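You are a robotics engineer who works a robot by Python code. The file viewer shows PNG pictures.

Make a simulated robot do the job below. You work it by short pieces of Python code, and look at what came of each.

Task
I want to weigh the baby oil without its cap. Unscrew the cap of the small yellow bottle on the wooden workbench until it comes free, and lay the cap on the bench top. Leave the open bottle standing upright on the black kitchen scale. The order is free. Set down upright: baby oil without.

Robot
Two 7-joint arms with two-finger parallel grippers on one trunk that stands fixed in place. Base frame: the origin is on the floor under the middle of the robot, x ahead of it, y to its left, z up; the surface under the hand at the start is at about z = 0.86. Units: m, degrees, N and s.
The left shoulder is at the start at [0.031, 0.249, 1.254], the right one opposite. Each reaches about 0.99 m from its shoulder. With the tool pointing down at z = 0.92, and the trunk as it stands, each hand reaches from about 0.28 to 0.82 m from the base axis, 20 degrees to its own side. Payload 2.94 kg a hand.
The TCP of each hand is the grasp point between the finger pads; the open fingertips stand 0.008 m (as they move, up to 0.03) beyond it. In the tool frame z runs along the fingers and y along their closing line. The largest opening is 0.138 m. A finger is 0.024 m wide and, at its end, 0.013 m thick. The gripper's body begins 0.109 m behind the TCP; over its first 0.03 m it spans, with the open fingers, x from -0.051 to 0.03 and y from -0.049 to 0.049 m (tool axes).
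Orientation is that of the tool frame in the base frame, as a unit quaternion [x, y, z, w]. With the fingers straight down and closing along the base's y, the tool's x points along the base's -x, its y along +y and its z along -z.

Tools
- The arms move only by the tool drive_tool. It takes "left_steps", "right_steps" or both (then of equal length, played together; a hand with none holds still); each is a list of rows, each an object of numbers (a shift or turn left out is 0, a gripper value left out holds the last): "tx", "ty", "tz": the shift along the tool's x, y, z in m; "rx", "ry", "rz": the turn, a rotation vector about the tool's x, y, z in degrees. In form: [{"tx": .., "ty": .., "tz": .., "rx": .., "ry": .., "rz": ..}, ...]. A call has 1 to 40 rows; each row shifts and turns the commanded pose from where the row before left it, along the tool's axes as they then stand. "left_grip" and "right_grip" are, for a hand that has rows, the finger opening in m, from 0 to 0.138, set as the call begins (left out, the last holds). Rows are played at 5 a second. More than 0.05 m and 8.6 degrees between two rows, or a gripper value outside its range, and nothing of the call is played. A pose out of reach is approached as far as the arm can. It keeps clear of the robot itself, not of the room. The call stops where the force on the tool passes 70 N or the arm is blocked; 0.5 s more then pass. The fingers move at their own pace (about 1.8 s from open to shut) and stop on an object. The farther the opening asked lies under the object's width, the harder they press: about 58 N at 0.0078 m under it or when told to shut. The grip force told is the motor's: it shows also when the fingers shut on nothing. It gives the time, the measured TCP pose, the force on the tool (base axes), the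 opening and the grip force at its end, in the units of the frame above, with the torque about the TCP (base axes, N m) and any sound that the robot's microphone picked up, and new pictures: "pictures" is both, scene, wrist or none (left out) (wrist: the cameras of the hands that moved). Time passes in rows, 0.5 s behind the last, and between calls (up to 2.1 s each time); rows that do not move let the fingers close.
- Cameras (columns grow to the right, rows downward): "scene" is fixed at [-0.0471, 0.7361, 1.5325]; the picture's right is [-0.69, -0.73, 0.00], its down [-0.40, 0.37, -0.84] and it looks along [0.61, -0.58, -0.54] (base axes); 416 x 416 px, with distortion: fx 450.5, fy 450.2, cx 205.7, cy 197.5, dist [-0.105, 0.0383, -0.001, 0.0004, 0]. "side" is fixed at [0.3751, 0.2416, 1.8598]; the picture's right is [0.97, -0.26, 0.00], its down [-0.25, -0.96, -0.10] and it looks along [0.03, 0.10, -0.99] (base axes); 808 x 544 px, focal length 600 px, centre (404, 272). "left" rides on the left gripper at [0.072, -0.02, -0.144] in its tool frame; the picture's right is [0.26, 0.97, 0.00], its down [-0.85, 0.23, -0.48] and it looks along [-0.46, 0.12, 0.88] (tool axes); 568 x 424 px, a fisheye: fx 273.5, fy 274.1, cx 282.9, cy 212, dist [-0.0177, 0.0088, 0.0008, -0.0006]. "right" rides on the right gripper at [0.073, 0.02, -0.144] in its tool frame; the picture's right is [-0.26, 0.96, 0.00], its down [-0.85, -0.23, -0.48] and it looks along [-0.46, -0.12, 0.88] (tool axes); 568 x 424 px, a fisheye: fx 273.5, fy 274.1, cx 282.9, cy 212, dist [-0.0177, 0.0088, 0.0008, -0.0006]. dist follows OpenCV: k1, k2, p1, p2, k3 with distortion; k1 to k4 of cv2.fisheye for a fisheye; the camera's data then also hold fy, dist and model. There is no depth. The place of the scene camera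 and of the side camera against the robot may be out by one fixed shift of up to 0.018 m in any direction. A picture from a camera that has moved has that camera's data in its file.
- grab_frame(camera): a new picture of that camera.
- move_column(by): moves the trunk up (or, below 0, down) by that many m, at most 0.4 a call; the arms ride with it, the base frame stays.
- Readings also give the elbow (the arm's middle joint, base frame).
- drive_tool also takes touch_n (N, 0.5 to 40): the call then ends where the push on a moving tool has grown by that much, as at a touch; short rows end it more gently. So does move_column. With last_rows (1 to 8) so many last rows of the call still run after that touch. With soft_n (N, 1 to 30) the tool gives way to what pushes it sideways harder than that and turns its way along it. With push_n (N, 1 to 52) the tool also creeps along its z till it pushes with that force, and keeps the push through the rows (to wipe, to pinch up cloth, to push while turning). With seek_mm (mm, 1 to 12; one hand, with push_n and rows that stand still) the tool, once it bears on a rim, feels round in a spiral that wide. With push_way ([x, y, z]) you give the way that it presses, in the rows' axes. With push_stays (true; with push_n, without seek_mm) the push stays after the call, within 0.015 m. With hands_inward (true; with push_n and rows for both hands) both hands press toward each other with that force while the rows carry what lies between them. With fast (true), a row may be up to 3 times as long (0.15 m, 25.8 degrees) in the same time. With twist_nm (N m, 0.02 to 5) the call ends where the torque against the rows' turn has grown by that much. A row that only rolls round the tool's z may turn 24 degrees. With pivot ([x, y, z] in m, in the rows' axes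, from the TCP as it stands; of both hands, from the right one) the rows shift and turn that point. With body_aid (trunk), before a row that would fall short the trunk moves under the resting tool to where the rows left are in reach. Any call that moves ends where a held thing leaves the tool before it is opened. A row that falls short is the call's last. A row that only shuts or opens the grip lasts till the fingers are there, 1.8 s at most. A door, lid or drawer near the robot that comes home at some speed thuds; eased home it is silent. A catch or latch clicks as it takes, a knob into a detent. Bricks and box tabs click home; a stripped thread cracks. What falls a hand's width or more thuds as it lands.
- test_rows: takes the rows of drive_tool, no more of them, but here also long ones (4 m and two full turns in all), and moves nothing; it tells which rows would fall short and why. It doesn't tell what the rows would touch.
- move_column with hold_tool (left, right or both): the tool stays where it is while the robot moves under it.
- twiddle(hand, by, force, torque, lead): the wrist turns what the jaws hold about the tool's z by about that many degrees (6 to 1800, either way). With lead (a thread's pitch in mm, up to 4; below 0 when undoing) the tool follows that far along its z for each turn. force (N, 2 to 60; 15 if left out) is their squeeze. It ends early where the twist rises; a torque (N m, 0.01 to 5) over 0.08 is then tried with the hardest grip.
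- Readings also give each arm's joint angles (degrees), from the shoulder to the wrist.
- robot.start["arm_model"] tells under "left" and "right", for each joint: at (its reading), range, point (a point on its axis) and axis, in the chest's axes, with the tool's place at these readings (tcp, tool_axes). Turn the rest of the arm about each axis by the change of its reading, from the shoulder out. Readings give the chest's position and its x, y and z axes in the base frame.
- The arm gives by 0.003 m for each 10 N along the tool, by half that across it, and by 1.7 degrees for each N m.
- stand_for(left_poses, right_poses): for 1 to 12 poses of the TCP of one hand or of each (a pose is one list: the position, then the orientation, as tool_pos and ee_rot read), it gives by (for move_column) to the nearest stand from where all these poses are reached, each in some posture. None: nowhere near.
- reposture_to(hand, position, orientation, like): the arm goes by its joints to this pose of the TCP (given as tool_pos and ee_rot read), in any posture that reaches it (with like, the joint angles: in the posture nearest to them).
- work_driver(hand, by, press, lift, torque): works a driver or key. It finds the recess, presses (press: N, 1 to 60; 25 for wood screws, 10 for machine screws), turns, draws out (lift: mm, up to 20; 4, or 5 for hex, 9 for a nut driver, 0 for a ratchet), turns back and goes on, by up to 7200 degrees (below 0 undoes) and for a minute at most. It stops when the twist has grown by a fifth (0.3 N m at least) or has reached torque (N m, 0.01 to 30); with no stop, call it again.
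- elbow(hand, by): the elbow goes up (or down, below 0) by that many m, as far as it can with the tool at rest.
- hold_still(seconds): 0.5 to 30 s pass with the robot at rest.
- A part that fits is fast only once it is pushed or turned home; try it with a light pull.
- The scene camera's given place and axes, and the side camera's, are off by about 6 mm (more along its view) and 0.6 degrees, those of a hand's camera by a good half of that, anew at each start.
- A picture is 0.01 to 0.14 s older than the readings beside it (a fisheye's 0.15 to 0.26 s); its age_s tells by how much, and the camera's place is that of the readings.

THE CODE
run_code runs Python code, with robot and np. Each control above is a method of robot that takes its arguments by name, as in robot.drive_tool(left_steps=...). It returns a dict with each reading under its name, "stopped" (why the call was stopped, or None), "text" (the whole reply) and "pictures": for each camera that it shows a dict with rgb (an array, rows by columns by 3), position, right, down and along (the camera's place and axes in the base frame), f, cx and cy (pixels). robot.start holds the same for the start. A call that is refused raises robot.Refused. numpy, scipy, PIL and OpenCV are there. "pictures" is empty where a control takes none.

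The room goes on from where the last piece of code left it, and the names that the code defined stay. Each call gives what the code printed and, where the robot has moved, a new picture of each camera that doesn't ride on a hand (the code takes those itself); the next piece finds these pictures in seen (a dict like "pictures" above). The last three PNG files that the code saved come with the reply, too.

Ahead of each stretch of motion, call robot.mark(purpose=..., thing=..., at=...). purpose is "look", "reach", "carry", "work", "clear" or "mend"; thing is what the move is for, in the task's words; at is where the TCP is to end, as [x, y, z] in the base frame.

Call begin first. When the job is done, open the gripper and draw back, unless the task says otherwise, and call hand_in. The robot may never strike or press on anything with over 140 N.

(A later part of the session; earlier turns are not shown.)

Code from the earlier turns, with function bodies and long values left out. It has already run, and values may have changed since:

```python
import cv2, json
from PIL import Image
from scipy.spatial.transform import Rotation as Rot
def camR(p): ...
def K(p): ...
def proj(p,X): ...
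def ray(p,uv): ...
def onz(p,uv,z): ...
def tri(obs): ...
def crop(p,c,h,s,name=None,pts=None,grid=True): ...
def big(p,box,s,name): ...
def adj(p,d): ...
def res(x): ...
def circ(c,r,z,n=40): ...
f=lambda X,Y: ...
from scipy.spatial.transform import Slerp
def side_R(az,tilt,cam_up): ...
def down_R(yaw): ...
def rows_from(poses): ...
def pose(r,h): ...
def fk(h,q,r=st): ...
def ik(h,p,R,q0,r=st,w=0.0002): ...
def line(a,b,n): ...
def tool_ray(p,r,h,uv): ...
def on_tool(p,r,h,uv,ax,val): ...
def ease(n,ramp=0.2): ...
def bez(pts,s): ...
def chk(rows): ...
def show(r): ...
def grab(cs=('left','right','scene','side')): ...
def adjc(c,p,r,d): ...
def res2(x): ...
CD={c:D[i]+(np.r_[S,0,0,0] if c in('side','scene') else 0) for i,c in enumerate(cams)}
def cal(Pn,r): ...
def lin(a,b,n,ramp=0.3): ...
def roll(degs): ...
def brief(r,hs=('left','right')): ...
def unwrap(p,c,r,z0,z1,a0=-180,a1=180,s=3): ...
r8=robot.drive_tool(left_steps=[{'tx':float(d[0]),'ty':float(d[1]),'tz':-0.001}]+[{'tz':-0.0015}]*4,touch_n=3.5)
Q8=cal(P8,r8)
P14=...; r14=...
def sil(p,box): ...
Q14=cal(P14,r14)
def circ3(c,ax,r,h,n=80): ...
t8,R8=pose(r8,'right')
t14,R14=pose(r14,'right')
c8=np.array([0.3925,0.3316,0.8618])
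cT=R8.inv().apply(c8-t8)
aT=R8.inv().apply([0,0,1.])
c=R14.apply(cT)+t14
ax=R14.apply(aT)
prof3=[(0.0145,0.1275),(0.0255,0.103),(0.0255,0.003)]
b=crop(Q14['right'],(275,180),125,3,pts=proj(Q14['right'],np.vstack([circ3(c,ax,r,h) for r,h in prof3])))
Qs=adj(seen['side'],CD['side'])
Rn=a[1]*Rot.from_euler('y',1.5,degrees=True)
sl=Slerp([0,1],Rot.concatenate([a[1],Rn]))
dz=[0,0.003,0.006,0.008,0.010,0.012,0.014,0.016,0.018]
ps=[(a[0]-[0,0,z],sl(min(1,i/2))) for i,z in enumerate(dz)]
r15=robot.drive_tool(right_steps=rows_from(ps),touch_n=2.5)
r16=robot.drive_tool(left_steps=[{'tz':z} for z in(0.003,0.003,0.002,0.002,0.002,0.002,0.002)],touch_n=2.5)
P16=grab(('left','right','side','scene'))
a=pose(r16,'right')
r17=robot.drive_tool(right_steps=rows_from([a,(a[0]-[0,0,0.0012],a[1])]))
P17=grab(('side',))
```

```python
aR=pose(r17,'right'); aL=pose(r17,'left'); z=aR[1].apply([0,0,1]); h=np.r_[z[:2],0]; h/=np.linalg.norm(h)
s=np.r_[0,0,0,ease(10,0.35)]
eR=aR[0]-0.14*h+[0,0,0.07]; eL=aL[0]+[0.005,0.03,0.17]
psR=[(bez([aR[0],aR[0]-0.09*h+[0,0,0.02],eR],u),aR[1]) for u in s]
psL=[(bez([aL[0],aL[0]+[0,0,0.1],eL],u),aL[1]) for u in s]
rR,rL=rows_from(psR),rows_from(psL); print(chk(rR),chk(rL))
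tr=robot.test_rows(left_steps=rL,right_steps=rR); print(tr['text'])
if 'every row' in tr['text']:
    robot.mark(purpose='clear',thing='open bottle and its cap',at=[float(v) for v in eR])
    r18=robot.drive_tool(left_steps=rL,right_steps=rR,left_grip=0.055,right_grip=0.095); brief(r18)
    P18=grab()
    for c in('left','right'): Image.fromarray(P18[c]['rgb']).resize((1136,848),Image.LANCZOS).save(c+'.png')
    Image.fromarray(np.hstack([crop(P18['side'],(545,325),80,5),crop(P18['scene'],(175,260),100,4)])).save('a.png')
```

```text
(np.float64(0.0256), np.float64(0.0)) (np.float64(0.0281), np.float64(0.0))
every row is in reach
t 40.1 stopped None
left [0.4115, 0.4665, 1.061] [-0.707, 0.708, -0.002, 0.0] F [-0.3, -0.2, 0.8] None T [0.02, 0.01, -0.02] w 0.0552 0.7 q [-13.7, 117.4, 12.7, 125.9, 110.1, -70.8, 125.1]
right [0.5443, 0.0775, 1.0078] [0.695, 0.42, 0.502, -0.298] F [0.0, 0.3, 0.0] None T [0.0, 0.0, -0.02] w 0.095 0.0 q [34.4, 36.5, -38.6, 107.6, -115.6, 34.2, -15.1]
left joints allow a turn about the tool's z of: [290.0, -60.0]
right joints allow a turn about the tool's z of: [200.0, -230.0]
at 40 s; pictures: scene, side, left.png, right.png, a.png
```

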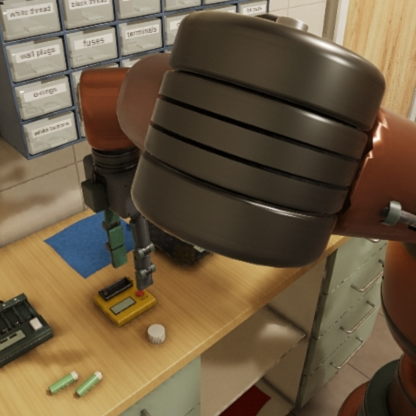

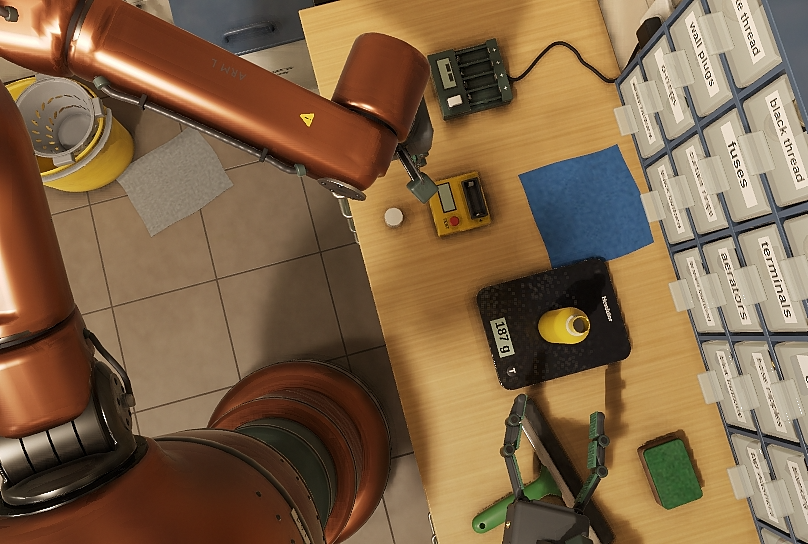

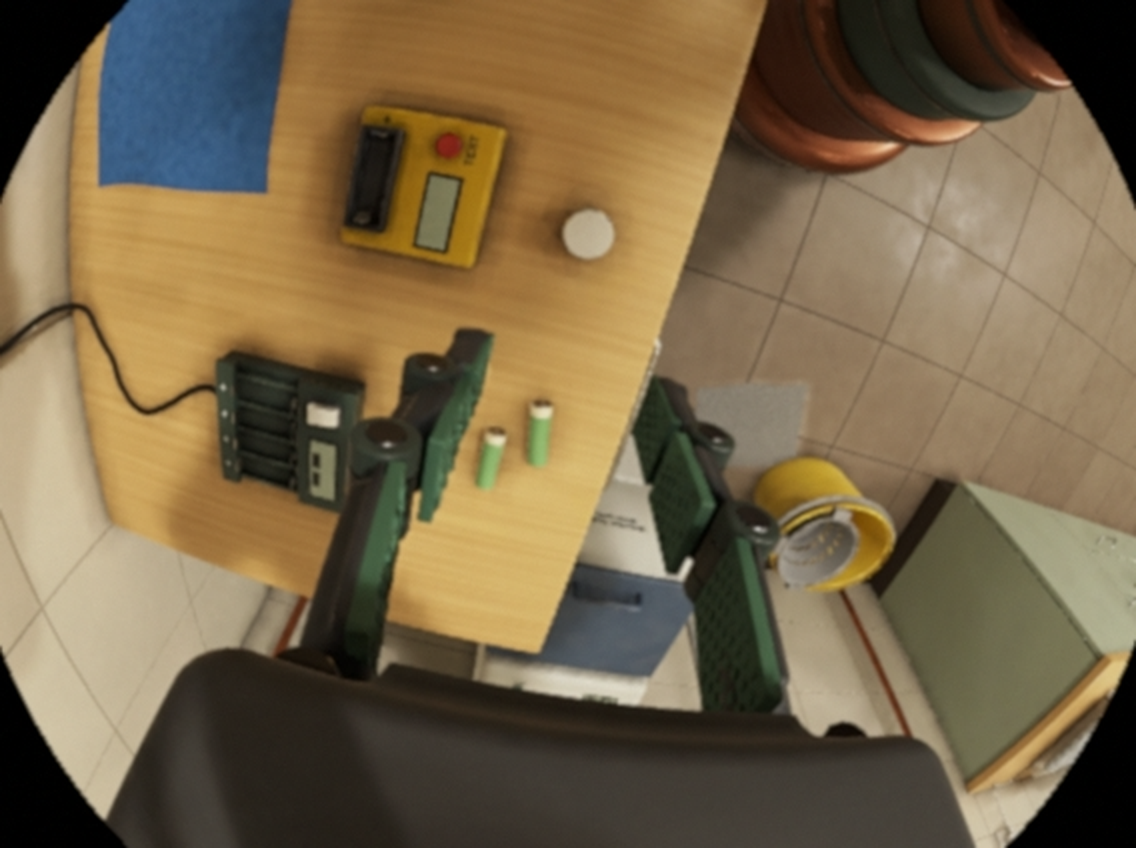

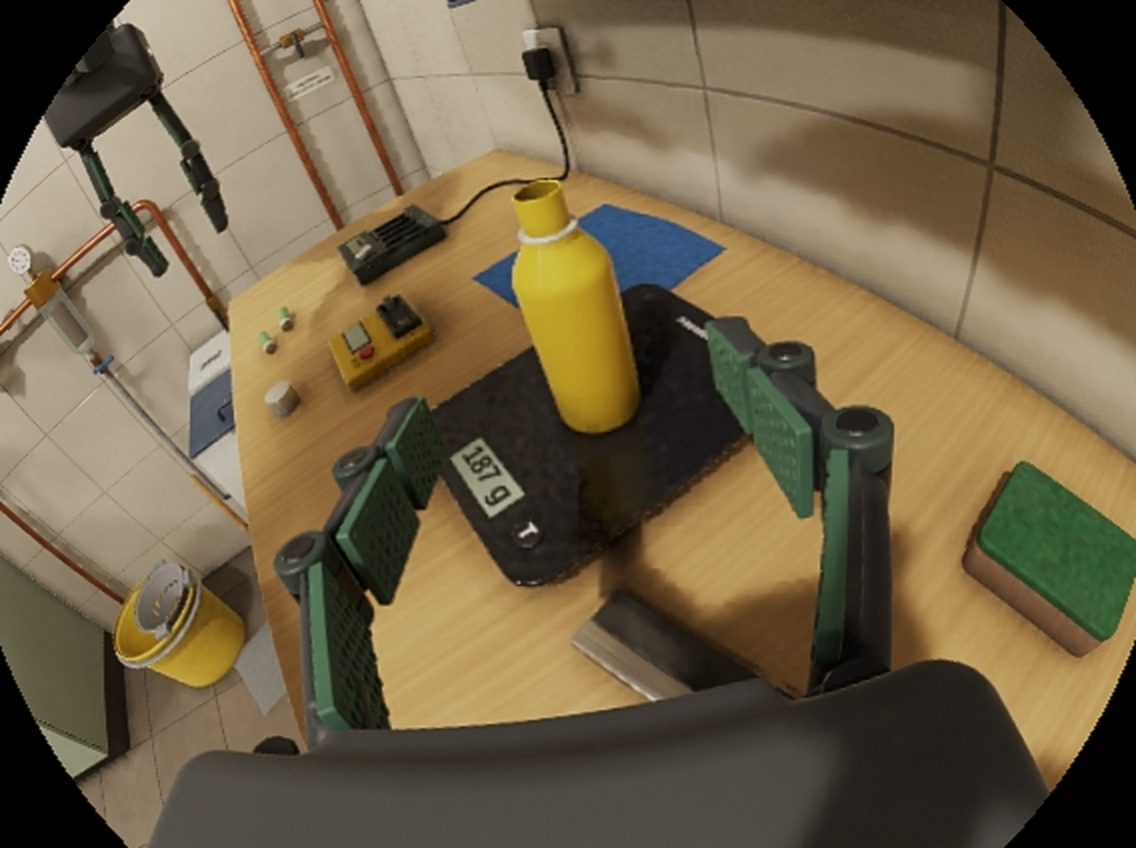

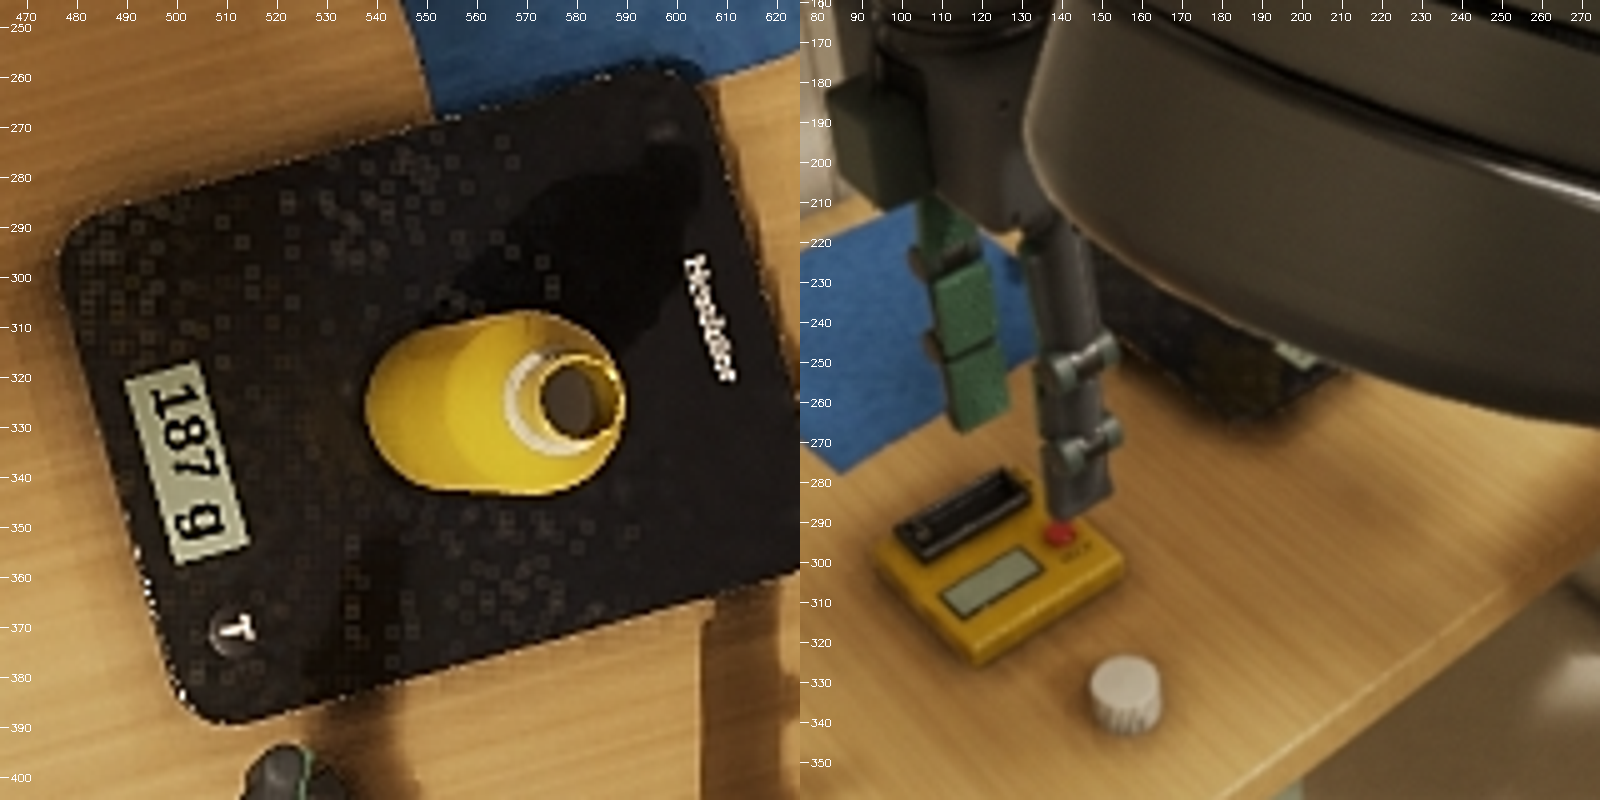

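Request:
hand_in()

```text
Handed in.
```

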